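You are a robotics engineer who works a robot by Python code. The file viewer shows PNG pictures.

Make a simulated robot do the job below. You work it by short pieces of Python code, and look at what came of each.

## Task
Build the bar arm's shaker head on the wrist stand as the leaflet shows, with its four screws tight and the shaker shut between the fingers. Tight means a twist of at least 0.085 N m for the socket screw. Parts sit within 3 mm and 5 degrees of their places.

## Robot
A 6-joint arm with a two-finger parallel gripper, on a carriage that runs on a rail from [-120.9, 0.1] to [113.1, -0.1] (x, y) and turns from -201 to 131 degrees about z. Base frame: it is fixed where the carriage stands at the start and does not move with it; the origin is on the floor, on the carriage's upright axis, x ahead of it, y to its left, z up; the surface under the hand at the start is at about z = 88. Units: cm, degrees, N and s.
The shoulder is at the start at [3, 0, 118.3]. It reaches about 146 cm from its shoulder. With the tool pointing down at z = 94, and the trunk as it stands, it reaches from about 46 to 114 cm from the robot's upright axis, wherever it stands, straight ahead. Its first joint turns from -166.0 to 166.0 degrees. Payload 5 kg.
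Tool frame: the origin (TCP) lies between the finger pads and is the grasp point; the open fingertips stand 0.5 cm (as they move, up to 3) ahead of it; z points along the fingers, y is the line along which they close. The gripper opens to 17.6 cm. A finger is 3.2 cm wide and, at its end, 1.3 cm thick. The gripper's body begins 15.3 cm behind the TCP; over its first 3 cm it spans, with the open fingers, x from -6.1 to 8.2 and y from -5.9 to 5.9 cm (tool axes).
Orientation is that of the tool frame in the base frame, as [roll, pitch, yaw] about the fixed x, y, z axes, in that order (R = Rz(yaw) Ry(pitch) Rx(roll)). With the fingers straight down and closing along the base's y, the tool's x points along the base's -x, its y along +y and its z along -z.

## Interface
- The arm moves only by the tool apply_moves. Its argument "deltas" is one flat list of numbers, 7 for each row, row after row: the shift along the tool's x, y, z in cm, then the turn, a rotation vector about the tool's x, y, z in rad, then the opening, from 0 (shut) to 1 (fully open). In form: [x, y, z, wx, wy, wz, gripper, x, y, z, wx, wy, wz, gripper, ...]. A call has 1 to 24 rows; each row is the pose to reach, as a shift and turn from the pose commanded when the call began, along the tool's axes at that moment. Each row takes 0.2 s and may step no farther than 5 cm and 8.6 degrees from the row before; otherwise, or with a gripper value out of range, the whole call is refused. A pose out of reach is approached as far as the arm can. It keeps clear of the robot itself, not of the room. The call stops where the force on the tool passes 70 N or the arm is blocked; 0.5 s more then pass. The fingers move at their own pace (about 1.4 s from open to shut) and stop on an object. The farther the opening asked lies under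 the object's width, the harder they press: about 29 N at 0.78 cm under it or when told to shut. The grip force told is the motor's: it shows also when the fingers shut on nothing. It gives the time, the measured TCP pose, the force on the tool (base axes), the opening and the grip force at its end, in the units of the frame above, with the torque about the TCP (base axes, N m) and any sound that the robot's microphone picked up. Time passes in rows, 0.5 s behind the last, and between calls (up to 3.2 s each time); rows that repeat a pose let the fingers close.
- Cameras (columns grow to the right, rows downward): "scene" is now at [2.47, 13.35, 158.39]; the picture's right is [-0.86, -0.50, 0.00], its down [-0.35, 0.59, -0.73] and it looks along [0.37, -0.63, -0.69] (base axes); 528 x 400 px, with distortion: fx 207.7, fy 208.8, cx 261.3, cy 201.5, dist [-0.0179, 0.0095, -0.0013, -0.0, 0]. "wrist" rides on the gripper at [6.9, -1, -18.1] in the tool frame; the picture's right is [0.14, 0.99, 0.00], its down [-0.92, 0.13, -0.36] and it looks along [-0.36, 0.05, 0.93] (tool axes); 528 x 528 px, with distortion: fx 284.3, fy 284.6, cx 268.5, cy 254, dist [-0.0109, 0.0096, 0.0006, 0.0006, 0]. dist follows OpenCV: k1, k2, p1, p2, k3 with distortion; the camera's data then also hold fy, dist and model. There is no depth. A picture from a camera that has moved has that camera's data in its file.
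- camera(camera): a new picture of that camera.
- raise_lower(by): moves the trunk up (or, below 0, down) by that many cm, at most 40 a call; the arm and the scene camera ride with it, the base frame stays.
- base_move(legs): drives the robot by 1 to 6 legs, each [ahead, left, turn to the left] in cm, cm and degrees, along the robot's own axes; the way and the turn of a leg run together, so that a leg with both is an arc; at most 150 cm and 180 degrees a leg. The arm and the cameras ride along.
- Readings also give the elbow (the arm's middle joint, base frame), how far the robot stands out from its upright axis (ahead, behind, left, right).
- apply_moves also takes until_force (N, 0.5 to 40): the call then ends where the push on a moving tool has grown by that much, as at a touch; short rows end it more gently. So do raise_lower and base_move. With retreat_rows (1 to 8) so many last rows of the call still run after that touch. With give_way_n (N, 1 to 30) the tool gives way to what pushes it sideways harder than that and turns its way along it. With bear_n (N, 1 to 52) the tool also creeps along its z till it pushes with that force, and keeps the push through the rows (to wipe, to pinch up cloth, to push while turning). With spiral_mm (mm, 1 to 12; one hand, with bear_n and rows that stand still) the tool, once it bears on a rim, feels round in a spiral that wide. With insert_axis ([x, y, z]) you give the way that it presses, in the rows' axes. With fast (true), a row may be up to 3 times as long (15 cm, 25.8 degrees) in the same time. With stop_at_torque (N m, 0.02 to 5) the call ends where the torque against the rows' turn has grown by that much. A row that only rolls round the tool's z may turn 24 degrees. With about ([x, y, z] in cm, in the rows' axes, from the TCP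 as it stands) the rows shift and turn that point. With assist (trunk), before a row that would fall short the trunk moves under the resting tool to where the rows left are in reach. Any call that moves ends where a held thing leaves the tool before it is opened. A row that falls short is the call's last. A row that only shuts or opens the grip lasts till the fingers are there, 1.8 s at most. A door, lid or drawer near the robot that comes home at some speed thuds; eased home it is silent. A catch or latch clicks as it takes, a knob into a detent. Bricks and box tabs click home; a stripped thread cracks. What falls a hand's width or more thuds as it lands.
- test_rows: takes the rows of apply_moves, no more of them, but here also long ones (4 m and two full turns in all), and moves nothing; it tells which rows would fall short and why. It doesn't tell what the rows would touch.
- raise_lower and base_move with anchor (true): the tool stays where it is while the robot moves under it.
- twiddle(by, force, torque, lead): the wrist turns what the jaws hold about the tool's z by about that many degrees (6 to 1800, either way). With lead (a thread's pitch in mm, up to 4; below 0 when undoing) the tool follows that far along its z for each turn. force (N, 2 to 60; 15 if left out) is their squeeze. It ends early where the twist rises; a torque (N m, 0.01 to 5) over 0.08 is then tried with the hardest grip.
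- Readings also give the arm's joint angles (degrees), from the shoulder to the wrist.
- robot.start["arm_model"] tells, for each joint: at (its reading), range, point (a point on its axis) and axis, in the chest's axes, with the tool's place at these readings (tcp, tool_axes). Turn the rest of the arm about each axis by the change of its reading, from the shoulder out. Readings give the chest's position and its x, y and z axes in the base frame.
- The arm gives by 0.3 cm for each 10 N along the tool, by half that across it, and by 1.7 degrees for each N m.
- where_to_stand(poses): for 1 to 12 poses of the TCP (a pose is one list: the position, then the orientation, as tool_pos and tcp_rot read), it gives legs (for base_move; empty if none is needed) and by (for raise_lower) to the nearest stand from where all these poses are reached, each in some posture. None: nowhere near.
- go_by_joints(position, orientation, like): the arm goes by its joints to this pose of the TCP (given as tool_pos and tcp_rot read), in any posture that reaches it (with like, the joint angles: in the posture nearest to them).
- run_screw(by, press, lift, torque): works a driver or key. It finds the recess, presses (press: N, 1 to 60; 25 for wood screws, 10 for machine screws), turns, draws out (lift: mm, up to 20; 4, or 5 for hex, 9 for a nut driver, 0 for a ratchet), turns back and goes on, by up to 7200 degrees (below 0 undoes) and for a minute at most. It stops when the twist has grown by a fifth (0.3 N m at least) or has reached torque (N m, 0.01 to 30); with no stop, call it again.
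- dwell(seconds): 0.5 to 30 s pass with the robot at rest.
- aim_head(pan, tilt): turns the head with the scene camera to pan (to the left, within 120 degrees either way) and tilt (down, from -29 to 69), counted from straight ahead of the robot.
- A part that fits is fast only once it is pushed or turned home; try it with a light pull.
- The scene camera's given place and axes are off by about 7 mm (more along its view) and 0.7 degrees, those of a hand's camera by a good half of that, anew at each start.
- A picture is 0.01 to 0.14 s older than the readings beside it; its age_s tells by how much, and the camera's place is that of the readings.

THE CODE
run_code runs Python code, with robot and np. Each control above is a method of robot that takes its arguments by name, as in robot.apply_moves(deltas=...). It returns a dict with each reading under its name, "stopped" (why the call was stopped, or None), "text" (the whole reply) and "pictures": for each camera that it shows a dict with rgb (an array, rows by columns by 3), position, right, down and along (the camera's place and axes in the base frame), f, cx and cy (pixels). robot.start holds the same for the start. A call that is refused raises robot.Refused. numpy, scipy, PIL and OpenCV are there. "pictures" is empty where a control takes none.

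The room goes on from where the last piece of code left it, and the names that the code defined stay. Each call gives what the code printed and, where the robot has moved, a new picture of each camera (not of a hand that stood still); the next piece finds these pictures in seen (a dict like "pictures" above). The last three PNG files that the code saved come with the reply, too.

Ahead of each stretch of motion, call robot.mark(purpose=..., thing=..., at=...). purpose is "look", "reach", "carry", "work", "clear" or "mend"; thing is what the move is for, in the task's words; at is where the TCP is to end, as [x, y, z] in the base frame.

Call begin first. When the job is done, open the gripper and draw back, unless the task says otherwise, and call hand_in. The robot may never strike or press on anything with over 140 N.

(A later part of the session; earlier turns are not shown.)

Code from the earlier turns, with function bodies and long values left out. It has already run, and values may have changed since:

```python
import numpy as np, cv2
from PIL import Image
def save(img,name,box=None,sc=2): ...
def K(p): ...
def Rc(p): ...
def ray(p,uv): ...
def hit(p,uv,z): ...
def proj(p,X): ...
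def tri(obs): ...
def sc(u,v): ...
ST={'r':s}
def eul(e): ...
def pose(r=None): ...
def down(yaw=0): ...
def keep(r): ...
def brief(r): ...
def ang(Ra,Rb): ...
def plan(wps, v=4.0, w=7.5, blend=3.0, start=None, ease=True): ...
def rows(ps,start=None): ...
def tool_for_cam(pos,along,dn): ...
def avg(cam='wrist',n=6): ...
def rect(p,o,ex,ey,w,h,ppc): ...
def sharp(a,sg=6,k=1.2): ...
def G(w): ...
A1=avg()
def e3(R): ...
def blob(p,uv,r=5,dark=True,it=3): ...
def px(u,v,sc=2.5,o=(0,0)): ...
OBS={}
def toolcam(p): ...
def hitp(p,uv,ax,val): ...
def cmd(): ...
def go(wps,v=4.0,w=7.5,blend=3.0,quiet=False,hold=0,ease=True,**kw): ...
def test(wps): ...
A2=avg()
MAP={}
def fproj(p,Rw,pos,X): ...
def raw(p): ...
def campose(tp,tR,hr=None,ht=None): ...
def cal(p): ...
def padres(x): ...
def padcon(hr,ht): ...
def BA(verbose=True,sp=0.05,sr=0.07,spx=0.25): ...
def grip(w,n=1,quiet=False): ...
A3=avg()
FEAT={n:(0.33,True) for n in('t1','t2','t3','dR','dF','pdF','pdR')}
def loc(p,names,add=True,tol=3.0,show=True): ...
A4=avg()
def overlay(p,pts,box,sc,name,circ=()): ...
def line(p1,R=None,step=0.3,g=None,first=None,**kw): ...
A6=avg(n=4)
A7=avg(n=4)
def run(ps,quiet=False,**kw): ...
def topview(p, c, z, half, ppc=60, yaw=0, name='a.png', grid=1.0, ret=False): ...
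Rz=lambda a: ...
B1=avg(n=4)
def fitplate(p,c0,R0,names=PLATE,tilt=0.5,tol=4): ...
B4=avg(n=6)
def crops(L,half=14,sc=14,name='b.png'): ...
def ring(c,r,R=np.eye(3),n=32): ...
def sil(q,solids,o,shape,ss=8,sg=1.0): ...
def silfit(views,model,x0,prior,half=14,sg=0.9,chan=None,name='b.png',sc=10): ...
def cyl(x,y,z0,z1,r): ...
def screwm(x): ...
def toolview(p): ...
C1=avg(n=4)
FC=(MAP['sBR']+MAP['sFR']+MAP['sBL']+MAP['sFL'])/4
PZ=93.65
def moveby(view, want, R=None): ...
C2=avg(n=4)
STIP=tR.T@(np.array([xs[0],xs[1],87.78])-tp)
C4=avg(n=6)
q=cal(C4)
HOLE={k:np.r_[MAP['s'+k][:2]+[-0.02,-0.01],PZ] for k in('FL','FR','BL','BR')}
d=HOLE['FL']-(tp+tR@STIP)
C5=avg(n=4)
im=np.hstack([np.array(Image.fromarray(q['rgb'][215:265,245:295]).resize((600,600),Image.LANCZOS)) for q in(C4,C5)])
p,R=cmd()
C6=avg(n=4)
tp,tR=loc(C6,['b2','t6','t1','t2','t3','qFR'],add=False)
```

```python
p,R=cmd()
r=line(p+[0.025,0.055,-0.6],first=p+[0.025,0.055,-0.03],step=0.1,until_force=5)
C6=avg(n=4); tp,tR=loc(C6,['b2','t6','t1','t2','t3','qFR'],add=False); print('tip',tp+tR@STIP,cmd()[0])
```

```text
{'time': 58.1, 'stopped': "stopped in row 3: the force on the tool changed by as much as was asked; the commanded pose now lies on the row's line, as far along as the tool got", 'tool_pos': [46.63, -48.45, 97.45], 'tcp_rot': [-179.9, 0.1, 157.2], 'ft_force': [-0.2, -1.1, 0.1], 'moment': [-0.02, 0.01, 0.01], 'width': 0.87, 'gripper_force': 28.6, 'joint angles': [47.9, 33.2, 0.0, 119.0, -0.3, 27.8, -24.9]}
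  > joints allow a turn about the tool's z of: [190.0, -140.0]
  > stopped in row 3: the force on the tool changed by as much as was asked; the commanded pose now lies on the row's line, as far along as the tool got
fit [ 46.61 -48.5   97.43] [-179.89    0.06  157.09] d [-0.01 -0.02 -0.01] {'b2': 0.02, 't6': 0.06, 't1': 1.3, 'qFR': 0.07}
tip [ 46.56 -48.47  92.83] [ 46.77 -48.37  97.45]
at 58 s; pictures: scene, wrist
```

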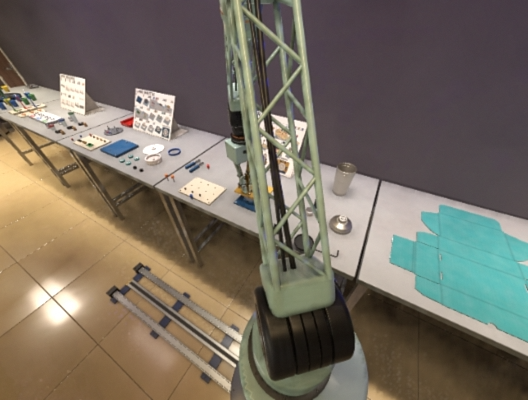

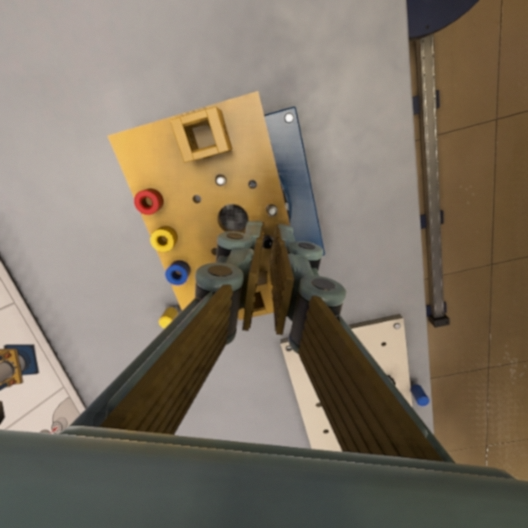

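```python
p,R=cmd()
r=run([(p+[0,-0.015,-0.15],R,0)]*3)
C6=avg(n=3); tp,tR=loc(C6,['b2','t6','t3','qFR'],add=False); print('tip',tp+tR@STIP,cmd()[0])
if r.get('mean force',r['ft_force'])[2]>2.0:
    r=keep(robot.twiddle(by=360,lead=0.8,force=15)); brief(r); ST['cmd']=pose(); ST['g']=G(r['width'])
```

```text
{'time': 58.7, 'stopped': None, 'tool_pos': [46.63, -48.45, 97.45], 'tcp_rot': [-179.9, 0.1, 157.2], 'ft_force': [0.2, 0.3, 2.4], 'moment': [-0.01, 0.0, 0.03], 'width': 0.87, 'gripper_force': 28.5, 'joint angles': [47.9, 33.2, 0.0, 119.0, -0.3, 27.8, -24.9]}
  > mean force: [0.2, 0.36, 2.42]
  > joints allow a turn about the tool's z of: [190.0, -140.0]
fit [ 46.63 -48.5   97.42] [-179.88    0.06  157.14] d [ 0.01 -0.   -0.01] {'b2': 0.11, 't6': 0.11, 'qFR': 0.18}
tip [ 46.58 -48.46  92.83] [ 46.77 -48.38  97.3 ]
{'time': 82.9, 'stopped': None, 'tool_pos': [46.57, -48.59, 97.32], 'tcp_rot': [179.3, 0.3, 156.3], 'ft_force': [0.5, 0.8, 0.1], 'moment': [0.0, 0.02, 0.01], 'width': 1.48, 'gripper_force': 0.1, 'joint angles': [48.4, 33.2, 0.0, 119.1, 1.7, 27.8, -26.3]}
  > mean force: [-0.1, -0.01, -0.28]
  > fingers rolled: 360.0
  > strokes: 4
at 83 s; pictures: scene, wrist
```

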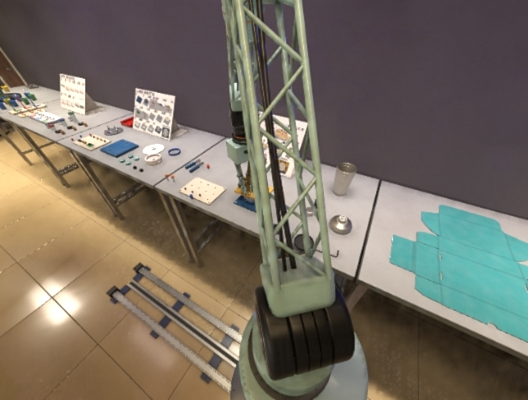

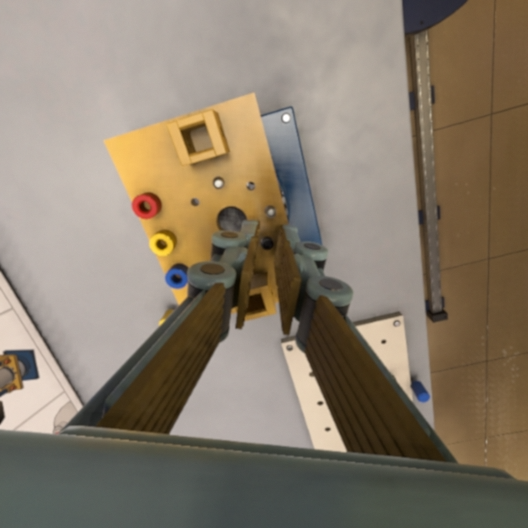

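```python
C7=avg(n=6); tp,tR=loc(C7,['b2','t6','t3','t2','qFR','qBR'],add=False)
for n,a in(('dF',px(490,362,6,(0,40))),):
    b=blob(C4,proj(cal(C4),MAP[n]+[0,0,1.3])[0],3.5,False); print(n,tri([(cal(C1),a),(cal(C4),b)]))
cf=crops([(q,MAP['dF']+[0,0,1.3]) for q in(C1,C2,C4,B4)]+[(C7,HOLE['FL']+[0,0,1])]+[(q,FC+[-3,-5.6,2.2]) for q in(C4,B4,C7)],half=16,sc=10)
```

```text
fit [ 46.5  -48.45  97.31] [179.21   0.43 156.29] d [-0.03  0.13 -0.  ] {'b2': 0.22, 't6': 0.22, 't2': 0.12, 'qFR': 0.07, 'qBR': 0.59}
dF (array([ 44.35, -47.52,  94.36]), [array([ 0.4, -1. ]), array([-0.4,  0.6])])
at 83 s; pictures: b.png
```

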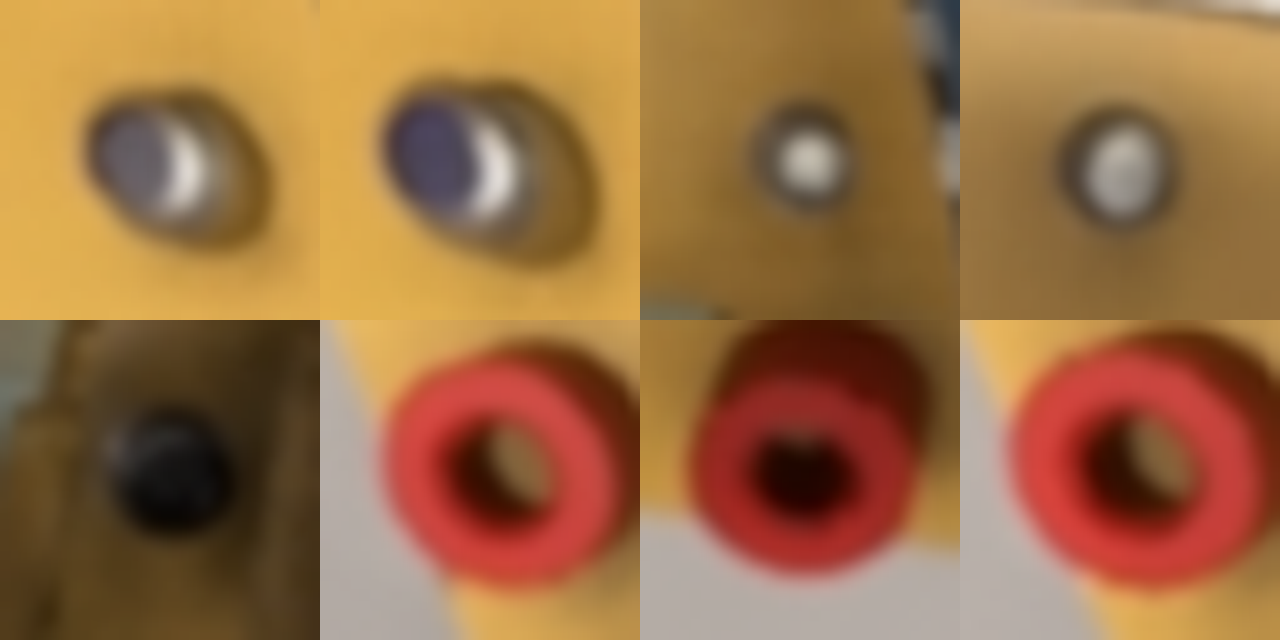

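```python
ST['cmd']=pose()
TS=[np.array([x,-39.17,89.8]) for x in(68.93,73.93,78.93)]
YP=100
robot.mark(purpose='clear',thing='socket screw',at=[46.6,-48.5,101])
p,R=cmd()
robot.mark(purpose='reach',thing='second socket screw',at=[68.93,-39.17,92.45])
r=go([(p+[0,0,3.6],down(-20),G(1.8)),([66,-40.5,100.5],down(85),None),(TS[0]+[0.05,0,4.2],down(YP),G(1.8))],v=3.0,w=8,blend=2)
D1=avg(n=4); save(D1['rgb'],'a.png',sc=2)
```

```text
{'time': 87.2, 'stopped': None, 'tool_pos': [68.96, -38.97, 94.1], 'tcp_rot': [179.7, -0.3, -79.6], 'ft_force': [-0.3, 0.8, -0.5], 'moment': [0.11, -0.04, 0.0], 'width': 1.76, 'gripper_force': 0.0, 'joint angles': [30.4, 41.7, 0.0, 104.3, -0.7, 33.9, -130.2]}
  > joints allow a turn about the tool's z of: [300.0, -40.0]
at 87 s; pictures: scene, wrist, a.png
```

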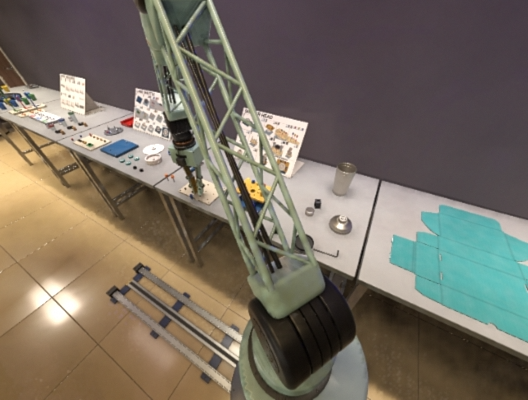

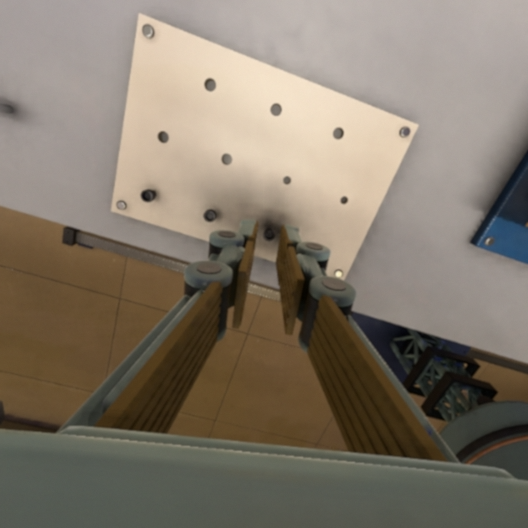

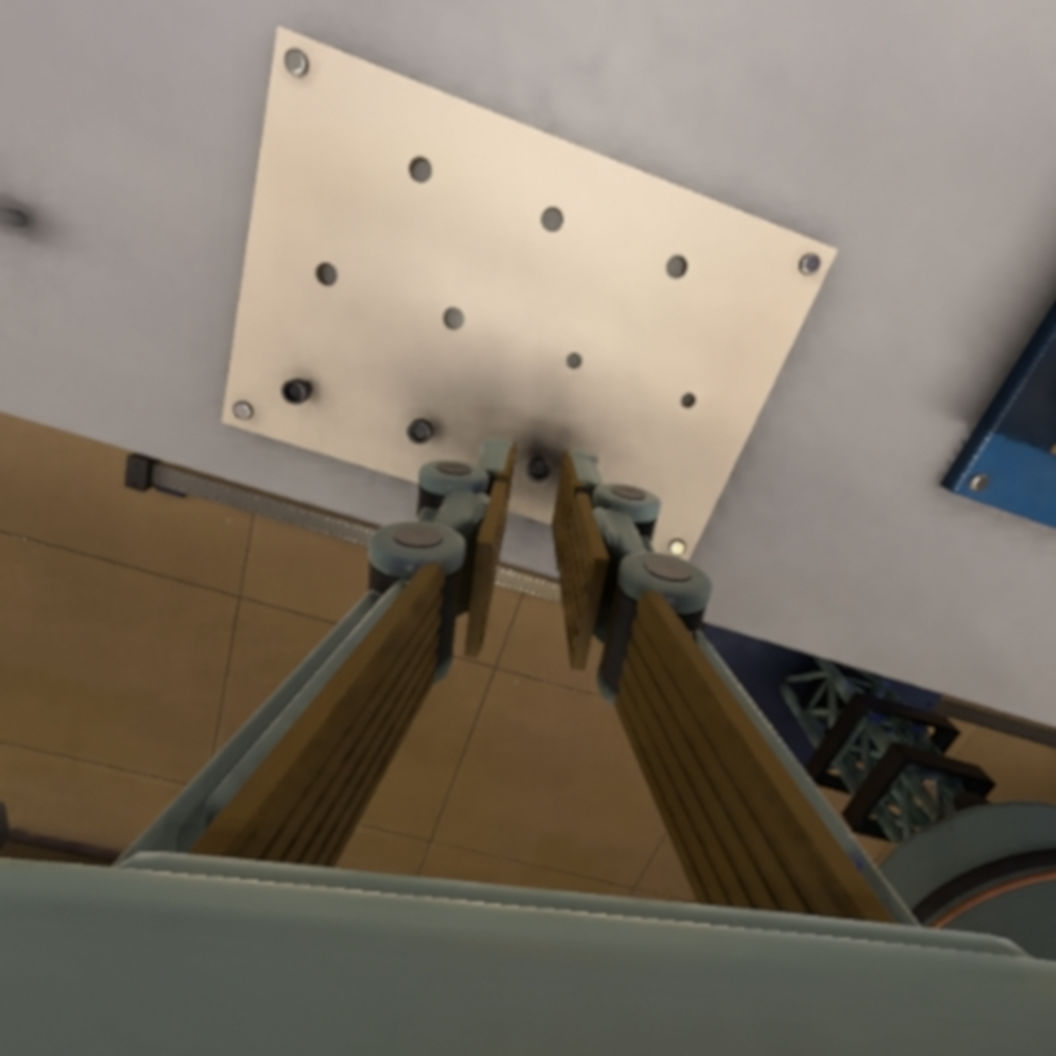

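```python
tp,tR=loc(D1,['t1','t2','t3','t4','t5','t7','t8']); 
for k in HOLE: OBS['q'+k]=[]
BA(0); print(D1['fit'][0],e3(D1['fit'][1]))
SX=[]
for i,(X,vs) in enumerate(zip(TS,([D1,A2,A3,A6],[D1,A6,C1,C2],[D1,A1,C1,C2]))):
    x=silfit(vs,screwm,[X[0],X[1],89.8,88.62,0.6,0.44,0.32],[0.2,0.2,0.1,0.01,0.01,0.03,0.03],name='abc'[i]+'.png'); SX.append(x[:3]); print(x)
print(MAP['t4'],MAP['t6'],MAP['t7'],MAP['t8'])
```

```text
fit [ 69.01 -38.97  93.99] [179.75  -0.26 -79.62] d [ 0.02  0.03 -0.14] {'t1': 0.19, 't2': 0.18, 't3': 0.11, 't4': 0.23, 't5': 0.08, 't7': 0.38, 't8': 0.22}
he rot [-0.2  -0.3  -0.37] +- [0.07 0.05 0.06] t [ 0.3  -0.07  0.13] +- [0.03 0.03 0.05]
[ 69.   -38.98  94.03] [179.75  -0.26 -79.59]
[ 68.95 -39.23  89.79  88.62   0.6    0.5    0.36]
[ 73.91 -39.23  89.84  88.66   0.6    0.45   0.26]
[ 78.88 -39.22  89.87  88.7    0.6    0.44   0.32]
[ 68.91 -43.7   88.69] [ 63.93 -39.2   88.69] [ 73.92 -43.7   88.69] [ 78.91 -43.7   88.69]
at 87 s; pictures: a.png, b.png, c.png
```

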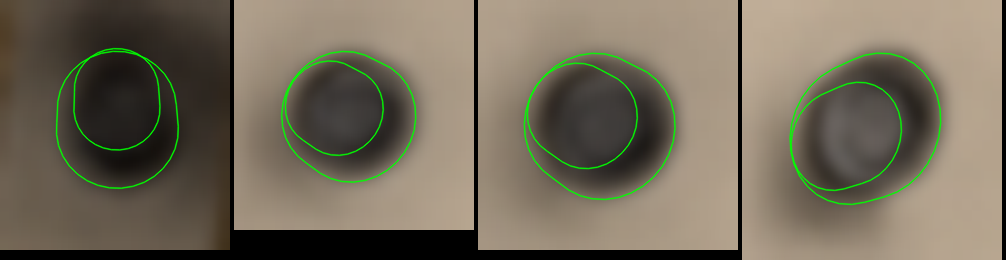

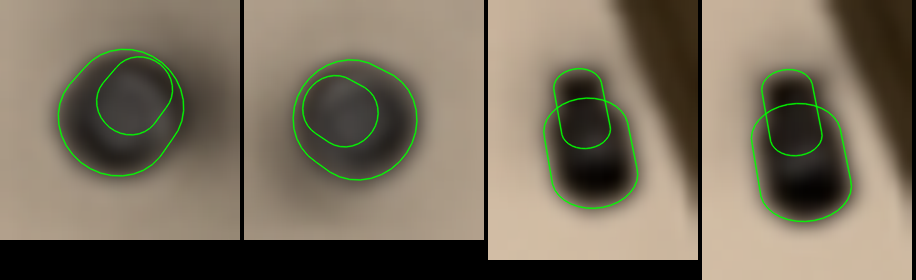

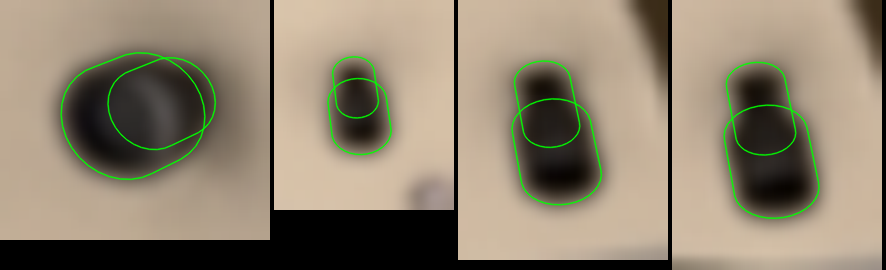

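```python
FC=(MAP['sBR']+MAP['sFR']+MAP['sBL']+MAP['sFL'])/4; PZ=FC[2]+0.95; print(FC,PZ,MAP['b1'])
HOLE={k:np.r_[MAP['s'+k][:2]+[-0.02,-0.01],PZ] for k in('FL','FR','BL','BR')}
for k in HOLE: MAP['q'+k]=HOLE[k]
SX=[np.array([x,-39.21,89.85]) for x in(68.92,73.92,78.91)]
TR=['t1','t2','t3','t4','t5','t7','t8']
def pickscrew(view,X,hole):
    global STIP,E1,E2
    tg=moveby(view,X+[0,0,2.98-0.36])
    r=go([(tg,None,G(1.6))],v=1.2,quiet=True); r=grip(0)
    E1=avg(n=4); tp,tR=loc(E1,TR,add=False); STIP=tR.T@(X-[0,0,2.02]-tp); print('tip in tool',STIP); STIP[1]=0.02
    p,R=cmd(); off=p-tp; tgt=HOLE[hole]+[0,0,0.5]-R@STIP
    robot.mark(purpose='carry',thing='socket screw',at=[float(tgt[0]),float(tgt[1]),97.4])
    r=go([(p+[0,0,1.5],None,0)],v=1.5,quiet=True)
    r=go([(p+[-0.5,-0.3,9.5],None,0),(tgt+off+[1,0.5,3.0],None,0),(tgt+off,None,0)],v=3.5,blend=1.5)
    E2=avg(n=6)
pickscrew(D1,SX[0],'BR')
tp,tR=loc(E2,['b1','b4','b2','b3'],add=False); print('tip',tp+tR@STIP,HOLE['BR'])
topview(E2,FC,PZ,(8.5,7.5),70,180,'a.png');
overlay(E2,[],(245,215,295,265),14,'b.png',[(HOLE['BR'],0.3),(tp+tR@STIP,0.25,(255,0,0))])
```

```text
[ 44.43 -50.67  92.74] 93.68575954473108 [ 38.22 -56.86  88.9 ]
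{'time': 88.7, 'stopped': None, 'tool_pos': [68.85, -39.18, 92.43], 'tcp_rot': [179.8, -0.2, -79.6], 'ft_force': [-0.3, -0.7, -1.3], 'moment': [-0.02, -0.03, 0.0], 'width': 0.87, 'gripper_force': 28.8, 'joint angles': [30.7, 42.8, 0.0, 104.5, -0.4, 32.6, -130.7]}
  > mean force: [0.12, 0.31, 0.02]
  > joints allow a turn about the tool's z of: [300.0, -40.0]
fit [ 68.88 -39.27  92.47] [179.84  -0.19 -79.64] d [-0.01 -0.06  0.02] {'t1': 0.1, 't2': 0.06, 't3': 0.03, 't4': 0.3, 't5': 0.08, 't7': 0.19, 't8': 0.21}
tip in tool [-0.07 -0.06  4.64]
{'time': 92.4, 'stopped': None, 'tool_pos': [42.07, -52.86, 98.79], 'tcp_rot': [179.8, -0.2, -79.6], 'ft_force': [-0.5, 0.5, 0.5], 'moment': [-0.07, -0.03, -0.03], 'width': 0.87, 'gripper_force': 28.6, 'joint angles': [53.3, 32.4, 0.0, 117.9, -0.3, 29.5, -153.4]}
  > joints allow a turn about the tool's z of: [320.0, -20.0]
Traceback (most recent call last):
  File "code49", line 18, in <module>
    tp,tR=loc(E2,['b1','b4','b2','b3'],add=False); print('tip',tp+tR@STIP,HOLE['BR'])
          ~~~^^^^^^^^^^^^^^^^^^^^^^^^^^^^^^^^^^^^
  File "code16", line 17, in loc
    sol=least_squares(res,np.zeros(6),loss='soft_l1',x_scale='jac'); x=sol.x
  File "code16", line 16, in res
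    return np.r_[((fproj(p,Rw,pos,X)-U)/0.2).ravel(),x[:3]/0.05,x[3:]/np.radians(0.07)]
                   ~~~~~^^^^^^^^^^^^
  File "code11", line 15, in fproj
    c=(np.atleast_2d(X)-pos)@Rw; x=c[:,0]/c[:,2];y=c[:,1]/c[:,2]; k1,k2,p1,p2,k3=p['dist']; r2=x*x+y*y; f=1+k1*r2+k2*r2**2
       ~~~~~~~~~~~~~~~~^~~~
ValueError: operands could not be broadcast together with shapes (1,0) (3,)
at 92 s; pictures: scene, wrist
```

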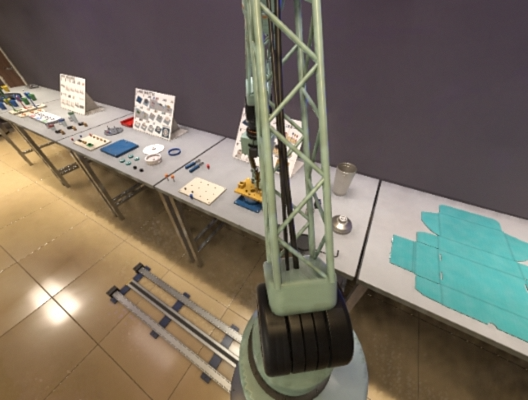

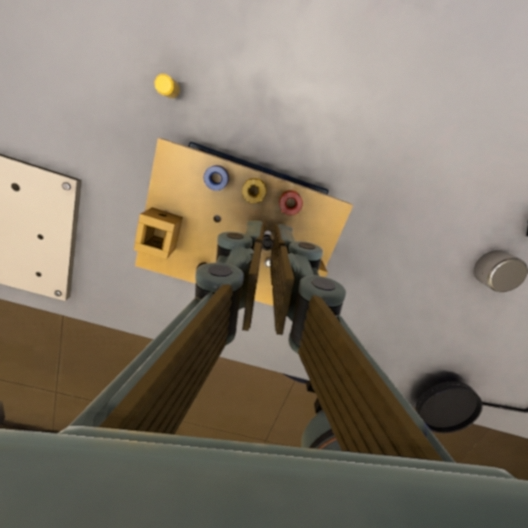

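```python
tp,tR=loc(E2,['t1','t5','t6','qBL'],add=False); print('tip',tp+tR@STIP,HOLE['BR'])
topview(E2,FC,PZ,(8.5,7.5),70,180,'a.png');
overlay(E2,[],(245,215,295,265),14,'b.png',[(HOLE['BR'],0.3),(tp+tR@STIP,0.25,(255,0,0))])
```

```text
fit [ 42.25 -52.95  98.77] [179.96  -0.15 -79.59] d [ 0.11 -0.07  0.06] {'t1': 0.03, 't5': 0.12, 't6': 0.09, 'qBL': 0.19}
tip [ 42.22 -52.9   94.13] [ 42.2  -52.89  93.69]
at 92 s; pictures: a.png, b.png
```

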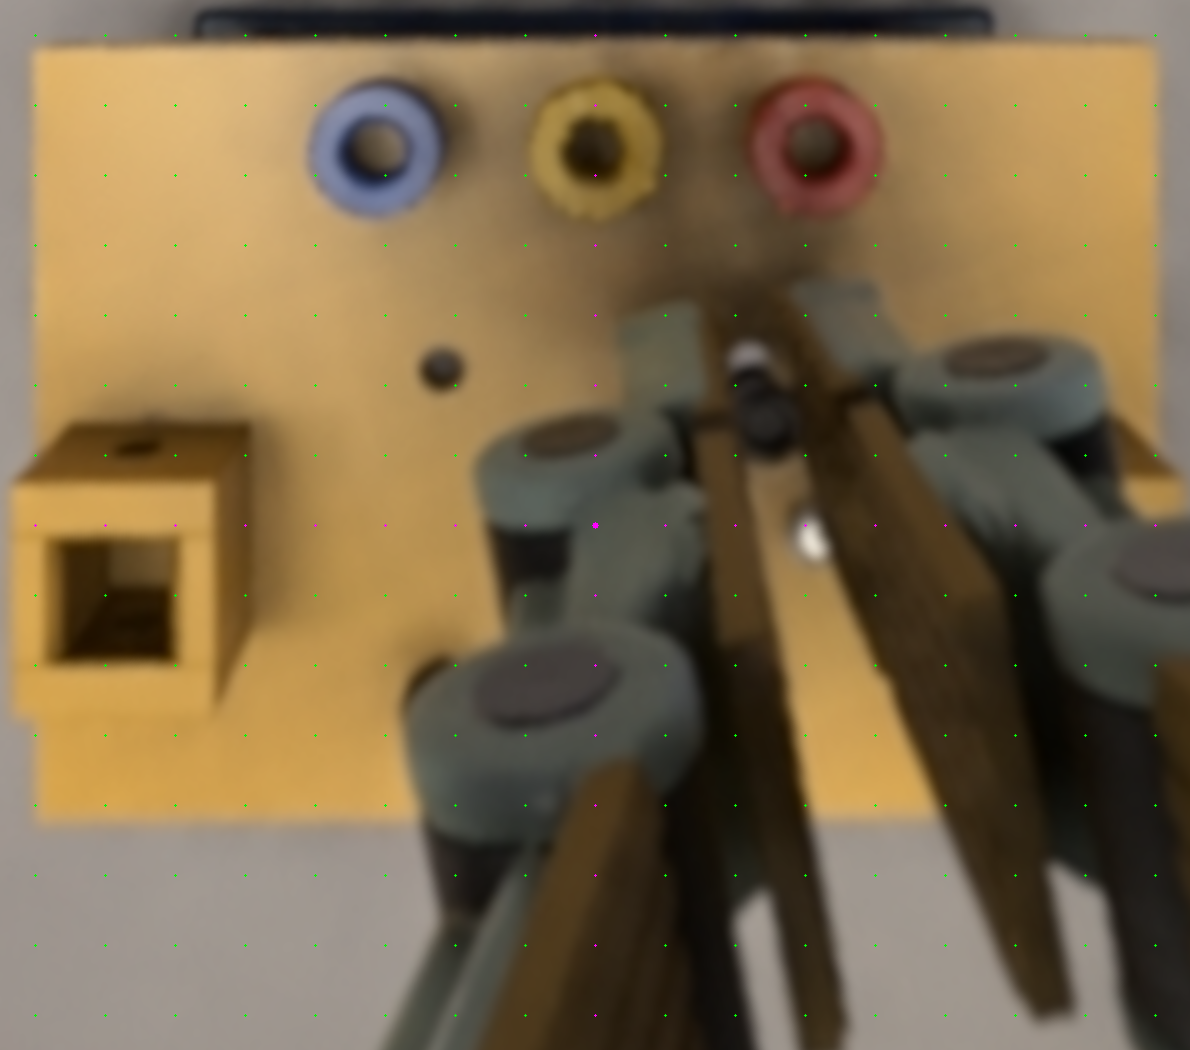

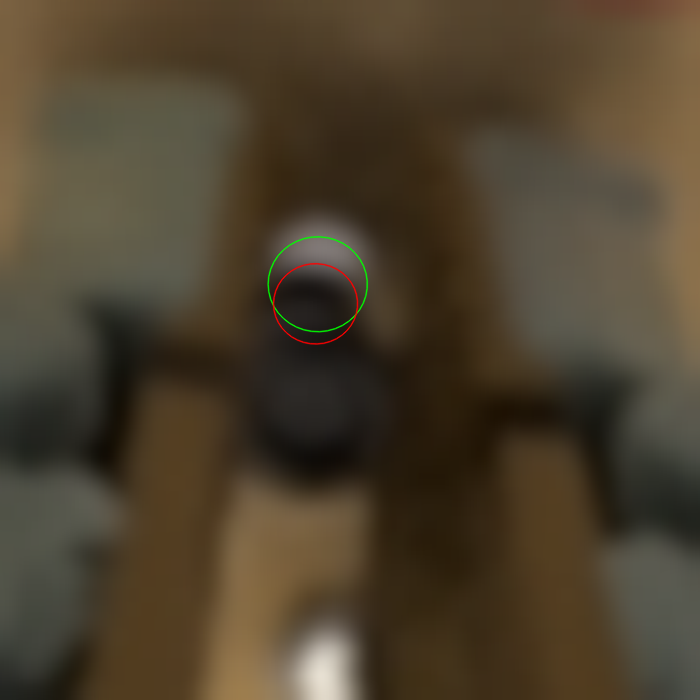

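```python
def insert_screw(hole,view,feats):
    tp,tR=view['fit']; p,R=cmd(); d=HOLE[hole]-(tp+tR@STIP); h=-d[2]; d[2]=0; print(d,h)
    robot.mark(purpose='work',thing='socket screw',at=[float(HOLE[hole][0]),float(HOLE[hole][1]),97.45])
    r=line(p+d+[0,0,-h-1.25],first=p+d+[0,0,-0.1],step=0.17,until_force=5)
    v=avg(n=3); tp,tR=loc(v,feats,add=False); print('tip',tp+tR@STIP,cmd()[0]); return v
E3=insert_screw('BR',E2,['t1','t5','t6','qBL'])
```

```text
[-0.02  0.01  0.  ] 0.4402055569417058
{'time': 95.1, 'stopped': "stopped in row 11: the force on the tool changed by as much as was asked; the commanded pose now lies on the row's line, as far along as the tool got", 'tool_pos': [42.29, -52.83, 97.34], 'tcp_rot': [179.9, -0.3, -79.7], 'ft_force': [-0.8, -0.9, 0.3], 'moment': [0.01, 0.02, -0.02], 'width': 0.84, 'gripper_force': 28.3, 'joint angles': [53.4, 33.4, 0.0, 118.3, -0.4, 28.1, -153.4]}
  > joints allow a turn about the tool's z of: [320.0, -20.0]
  > stopped in row 11: the force on the tool changed by as much as was asked; the commanded pose now lies on the row's line, as far along as the tool got
fit [ 42.25 -52.96  97.45] [179.98  -0.19 -79.67] d [-0.02 -0.14  0.03] {'t5': 0.13, 't6': 0.09, 'qBL': 0.34}
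tip [ 42.22 -52.92  92.81] [ 42.23 -53.06  97.34]
at 95 s; pictures: scene, wrist
```

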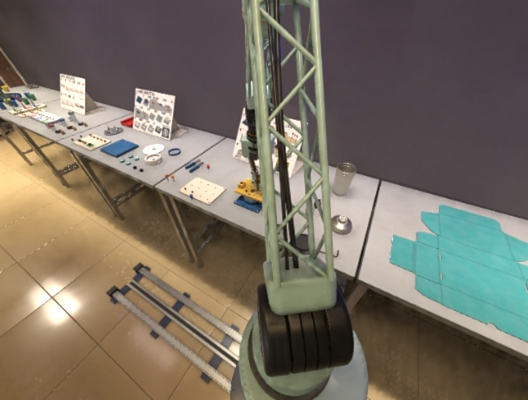

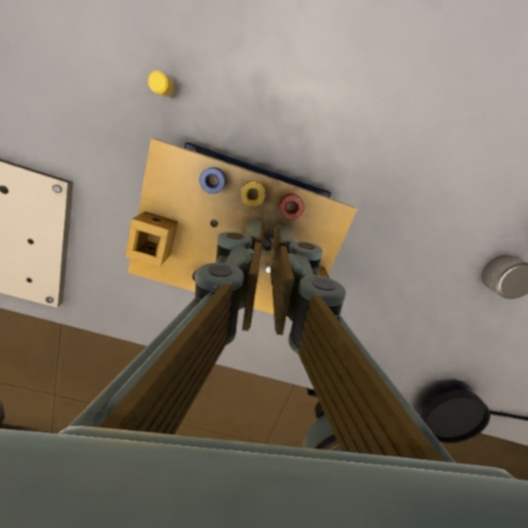

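```python
def start_screw(deg=300):
    p,R=cmd(); p=p+[0,0,-0.13]; n=int(np.ceil(deg/21.5))
    ps=[(p,R,0)]+[(p,R@Rz(deg*(i+1)/n),0) for i in range(n)]; ps+=[ps[-1]]*2
    return run(ps,stop_at_torque=0.3)
r=start_screw()
if not r['stopped']:
    p,R=cmd(); r=run([(p+[0,0,0.22],R,0)]*4)
```

```text
{'time': 99.2, 'stopped': None, 'tool_pos': [42.33, -52.92, 97.36], 'tcp_rot': [179.8, 0.3, -20.1], 'ft_force': [-2.2, 2.7, -0.2], 'moment': [0.08, 0.07, 0.02], 'width': 0.84, 'gripper_force': 29.1, 'joint angles': [53.2, 33.6, 0.0, 118.1, -0.7, 28.4, 147.5]}
  > mean force: [-1.72, 2.07, 0.31]
  > joints allow a turn about the tool's z of: [20.0, -320.0]
{'time': 100.1, 'stopped': None, 'tool_pos': [42.33, -52.92, 97.37], 'tcp_rot': [179.8, 0.2, -20.1], 'ft_force': [-1.2, 2.3, -4.3], 'moment': [0.03, 0.03, 0.0], 'width': 0.84, 'gripper_force': 28.5, 'joint angles': [53.2, 33.6, 0.0, 118.1, -0.6, 28.4, 147.4]}
  > mean force: [-1.53, 2.6, -5.42]
  > joints allow a turn about the tool's z of: [20.0, -320.0]
at 100 s; pictures: scene, wrist
```

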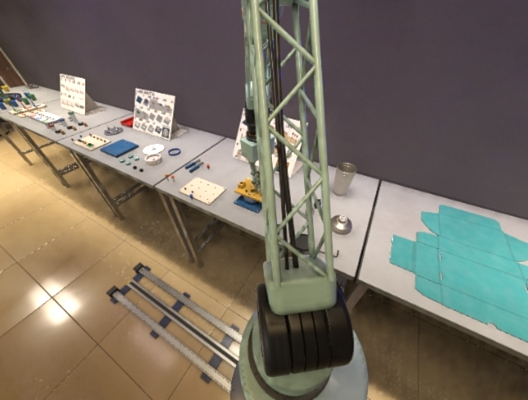

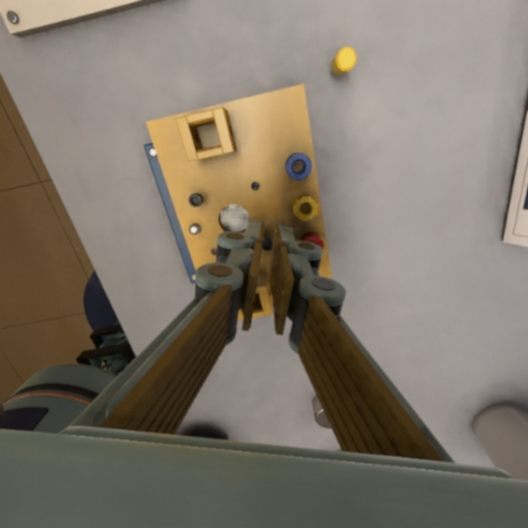

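```python
def to_next_screw(X,nm):
    p,R=cmd(); p=p+[0,0,-0.2]
    robot.mark(purpose='clear',thing='socket screw',at=[float(p[0]),float(p[1]),101])
    run([(p,R,0),(p,R,G(1.5)),(p,R,G(1.5))],quiet=True)
    robot.mark(purpose='reach',thing=nm,at=[float(X[0]),float(X[1]),92.45])
    a=p+[0,0,3.8]; b=np.r_[X[:2],100.5]
    r=go([(p+[0,0,2.0],R,None),(a,down(-190),None)]+[(a+(b-a)*k/3,down(-190+k*93),G(1.8)) for k in(1,2,3)]+[(b+[0,0,-3],down(YP),None),(X+[0,-0.15,4.2],down(YP),G(1.8))],v=2.6,w=21,blend=1.2,fast=True)
    v=avg(n=4); loc(v,TR,add=False); return v
D2=to_next_screw(SX[1],'third socket screw')
```

```text
{'time': 105.4, 'stopped': None, 'tool_pos': [73.85, -39.07, 94.16], 'tcp_rot': [179.8, -0.1, -79.9], 'ft_force': [-1.1, -0.1, -1.0], 'moment': [-0.06, 0.02, 0.03], 'width': 1.81, 'gripper_force': 0.0, 'joint angles': [28.8, 44.2, 0.0, 97.9, -0.2, 38.0, -128.7]}
  > joints allow a turn about the tool's z of: [300.0, -40.0]
fit [ 73.85 -39.16  94.12] [179.75  -0.01 -79.92] d [-0.09 -0.08 -0.04] {'t1': 0.07, 't2': 0.17, 't3': 0.11, 't4': 0.08, 't5': 0.11, 't7': 0.41, 't8': 0.21}
at 105 s; pictures: scene, wrist
```

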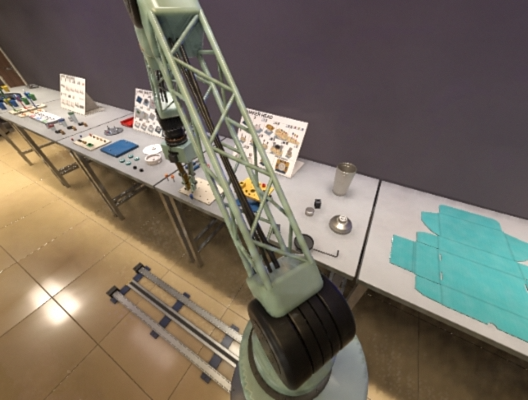

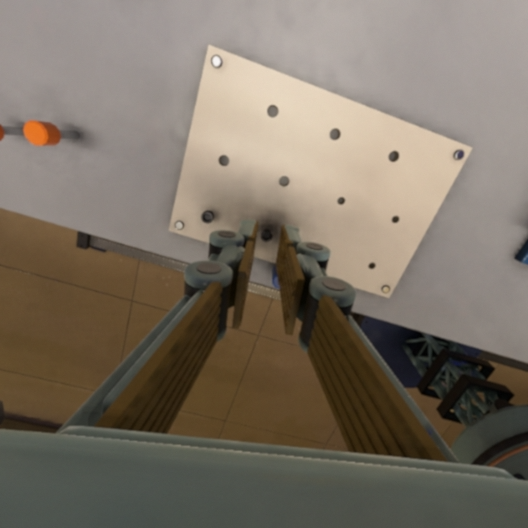

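```python
def plugm(x): return [cyl(x[0],x[1],x[2]-x[3],x[2],x[4])]
blue=lambda im: im[...,2]-0.5*(im[...,0]+im[...,1]); red=lambda im: im[...,0]-0.5*(im[...,2]+im[...,1]); yel=lambda im: 0.5*(im[...,0]+im[...,1])-im[...,2]
X,e=tri([(cal(A2),px(904,555)),(cal(A6),(379,160)),(cal(A3),(371,227))]); print(X,e)
PB=silfit([A2,A3,A6,A7,C4],plugm,[X[0],X[1],X[2],2.2,0.68],[1,1,1,1,0.2],chan=blue,name='a.png',sc=7); print('blue',PB)
X,e=tri([(cal(A2),px(177,724)),(cal(B1),px(436,807,2))]); print(X,e)
PRd=silfit([A2,A3,A6,B1],plugm,[X[0],X[1],X[2],2.2,0.68],[1,1,1,1,0.2],chan=red,name='b.png',sc=7); print('red',PRd)
X,e=tri([(cal(A1),px(384,457)),(cal(B1),px(805,90,2))]); print(X,e)
PY=silfit([A1,A4,B1,E2],plugm,[X[0],X[1],X[2],2.2,0.68],[1,1,1,1,0.2],chan=yel,name='c.png',sc=7); print('yellow',PY)
```

```text
[ 71.63 -36.06  90.36] [array([ 0.1, -0.4]), array([0.3, 0. ]), array([-0.3,  0.4])]
blue [ 71.61 -36.09  90.65   0.63   0.73]
[ 81.79 -60.91  90.57] [array([-0.3,  0.3]), array([ 0.3, -0.4])]
red [ 81.84 -60.89  90.79   1.74   0.67]
[ 53.73 -61.17  90.67] [array([-0.6, -0.7]), array([0.2, 1.8])]
yellow [ 53.76 -61.23  90.67   0.45   0.72]
at 105 s; pictures: a.png, b.png, c.png
```

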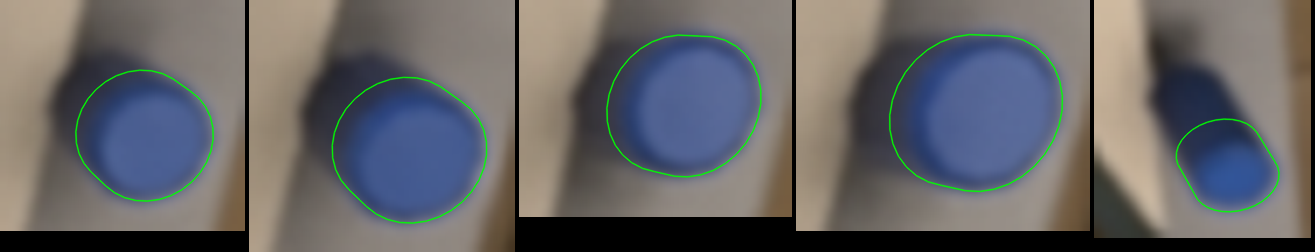

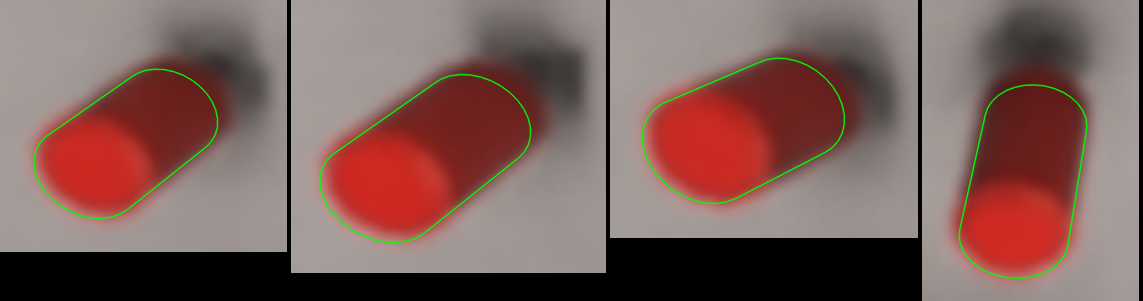

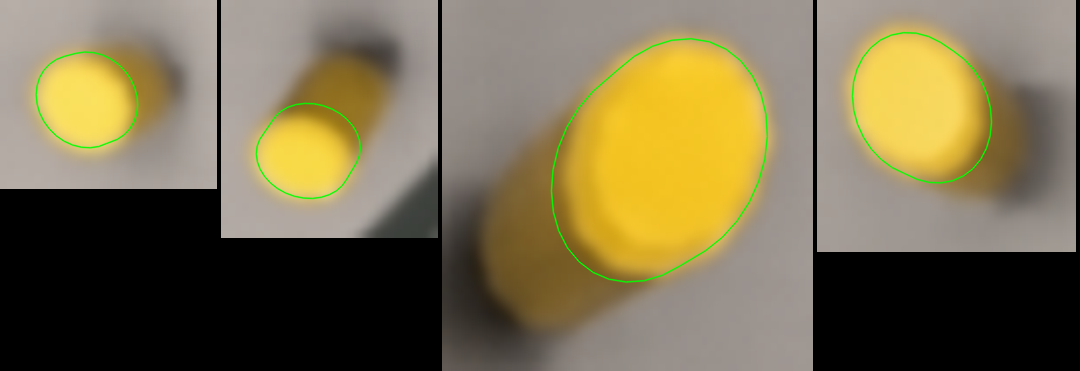

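```python
pickscrew(D2,SX[1],'BL')
FE=['t1','t2','t4','t5','t6','qFR']
tp,tR=loc(E2,FE,add=False); print('tip',tp+tR@STIP,HOLE['BL'])
topview(E2,FC,PZ,(8.5,7.5),70,180,'a.png');
overlay(E2,[],(245,215,295,265),14,'b.png',[(HOLE['BL'],0.3),(tp+tR@STIP,0.25,(255,0,0))])
```

```text
{'time': 107.4, 'stopped': None, 'tool_pos': [73.92, -39.24, 92.37], 'tcp_rot': [179.8, 0.0, -80.0], 'ft_force': [-0.3, 0.0, 0.6], 'moment': [-0.02, 0.03, 0.02], 'width': 0.82, 'gripper_force': 28.3, 'joint angles': [28.8, 45.4, 0.0, 97.8, -0.2, 36.9, -128.7]}
  > mean force: [-0.1, -0.13, 0.52]
  > joints allow a turn about the tool's z of: [300.0, -40.0]
fit [ 73.97 -39.26  92.4 ] [179.71   0.01 -79.97] d [ 0.04 -0.02  0.07] {'t1': 0.17, 't2': 0.13, 't3': 0.19, 't4': 0.1, 't5': 0.05, 't7': 0.34, 't8': 0.09}
tip in tool [-0.06  0.02  4.57]
{'time': 111.2, 'stopped': None, 'tool_pos': [46.71, -53.02, 98.86], 'tcp_rot': [179.8, 0.0, -79.9], 'ft_force': [0.1, 0.4, 0.3], 'moment': [-0.06, -0.01, -0.02], 'width': 0.82, 'gripper_force': 28.7, 'joint angles': [50.4, 34.0, 0.0, 114.1, -0.3, 32.0, -150.2]}
  > joints allow a turn about the tool's z of: [320.0, -20.0]
fit [ 46.72 -53.02  98.79] [179.8   0.  -79.9] d [ 0.02 -0.02  0.01] {'t1': 0.14, 't4': 0.03, 't5': 0.12, 't6': 0.1}
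tip [ 46.67 -52.97  94.22] [ 46.61 -52.9   93.69]
at 111 s; pictures: scene, wrist, a.png, b.png
```

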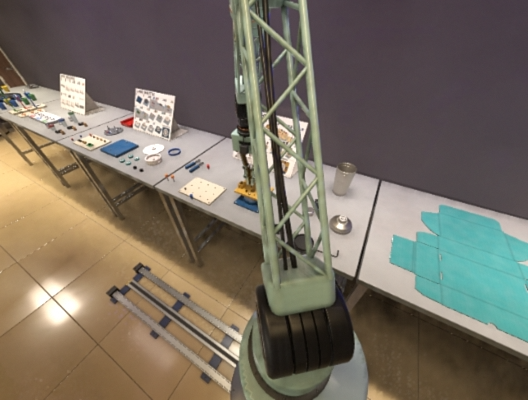

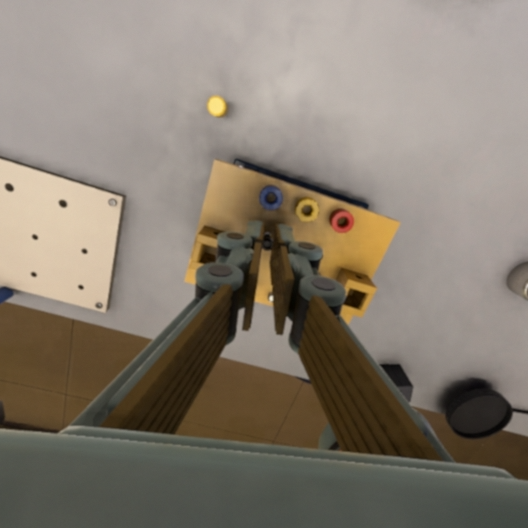

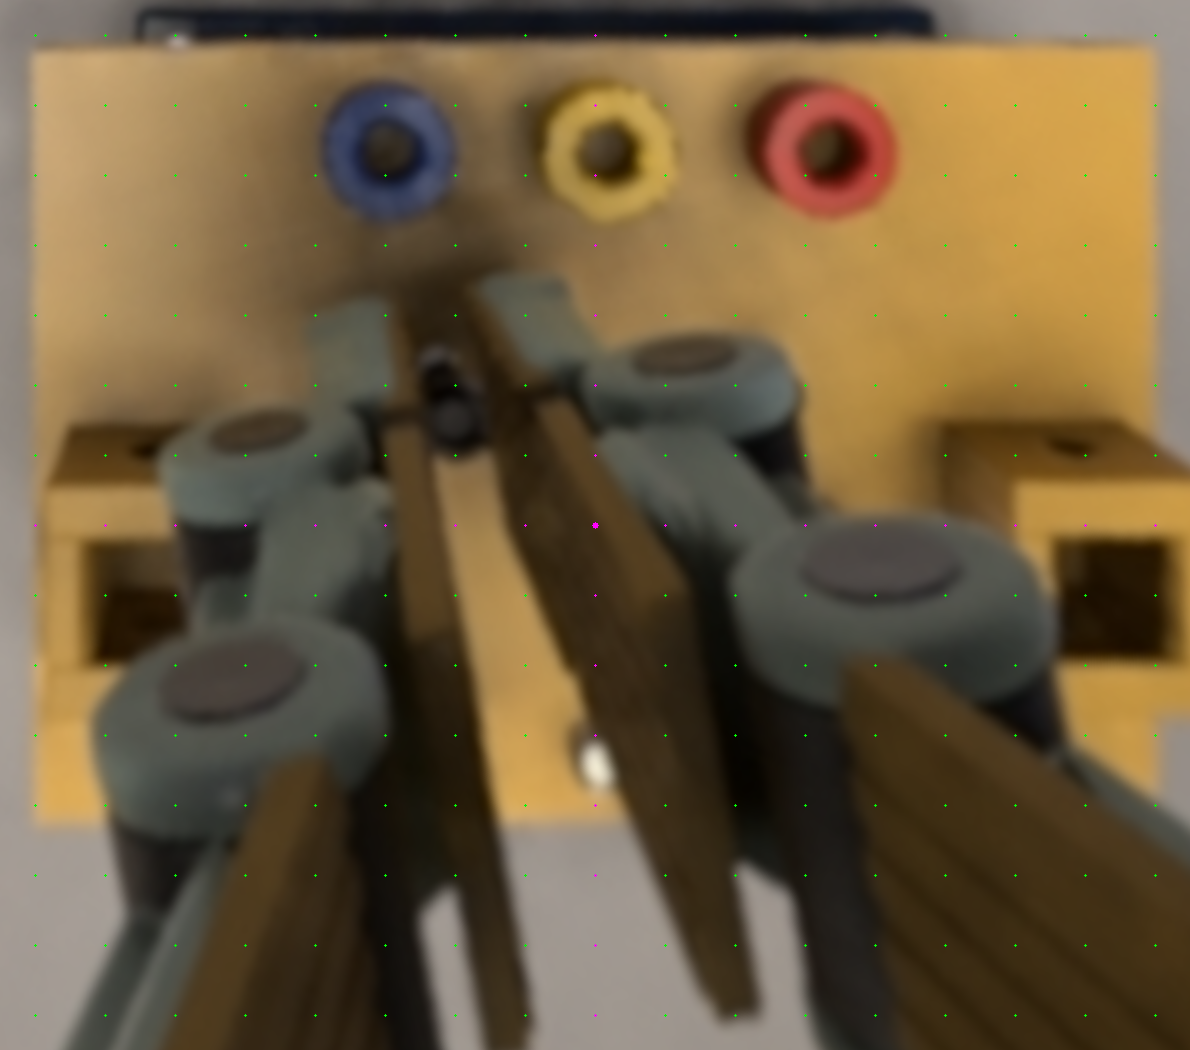

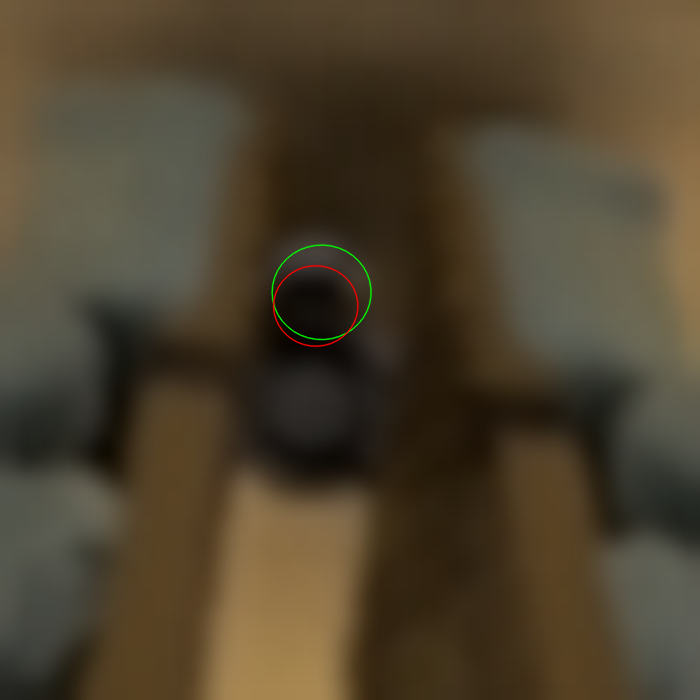

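```python
E3=insert_screw('BL',E2,FE); tp,tR=E3['fit']
if (tp+tR@STIP)[2]<92.95:
    r=start_screw()
    if not r['stopped']:
        p,R=cmd(); r=run([(p+[0,0,0.22],R,0)]*4)
```

```text
[-0.06  0.07  0.  ] 0.5355750771627612
{'time': 113.8, 'stopped': "stopped in row 10: the force on the tool changed by as much as was asked; the commanded pose now lies on the row's line, as far along as the tool got", 'tool_pos': [46.61, -52.83, 97.35], 'tcp_rot': [179.8, 0.0, -80.0], 'ft_force': [0.0, -0.6, -0.9], 'moment': [0.02, -0.01, 0.04], 'width': 0.82, 'gripper_force': 28.4, 'joint angles': [50.4, 34.9, 0.0, 114.6, -0.4, 30.6, -150.1]}
  > joints allow a turn about the tool's z of: [320.0, -20.0]
  > stopped in row 10: the force on the tool changed by as much as was asked; the commanded pose now lies on the row's line, as far along as the tool got
fit [ 46.67 -52.88  97.41] [179.77  -0.   -80.02] d [ 0.02 -0.09  0.01] {'t1': 0.12, 't4': 0.05, 't5': 0.06, 't6': 0.06}
tip [ 46.62 -52.83  92.84] [ 46.6  -53.03  97.35]
{'time': 117.8, 'stopped': None, 'tool_pos': [46.67, -52.83, 97.34], 'tcp_rot': [179.9, 0.2, -19.9], 'ft_force': [-0.5, 1.1, 1.2], 'moment': [0.03, -0.02, -0.02], 'width': 0.82, 'gripper_force': 28.9, 'joint angles': [50.4, 35.0, 0.0, 114.7, -0.2, 30.4, 149.7]}
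  > mean force: [-0.5, 1.69, -0.09]
  > joints allow a turn about the tool's z of: [20.0, -320.0]
{'time': 118.7, 'stopped': None, 'tool_pos': [46.67, -52.83, 97.34], 'tcp_rot': [-180.0, 0.3, -19.8], 'ft_force': [-0.5, 2.7, -5.7], 'moment': [0.1, 0.02, 0.0], 'width': 0.82, 'gripper_force': 28.6, 'joint angles': [50.4, 35.0, 0.0, 114.6, -0.2, 30.5, 149.6]}
  > mean force: [-1.28, 2.59, -5.04]
  > joints allow a turn about the tool's z of: [20.0, -320.0]
at 119 s; pictures: scene, wrist
```

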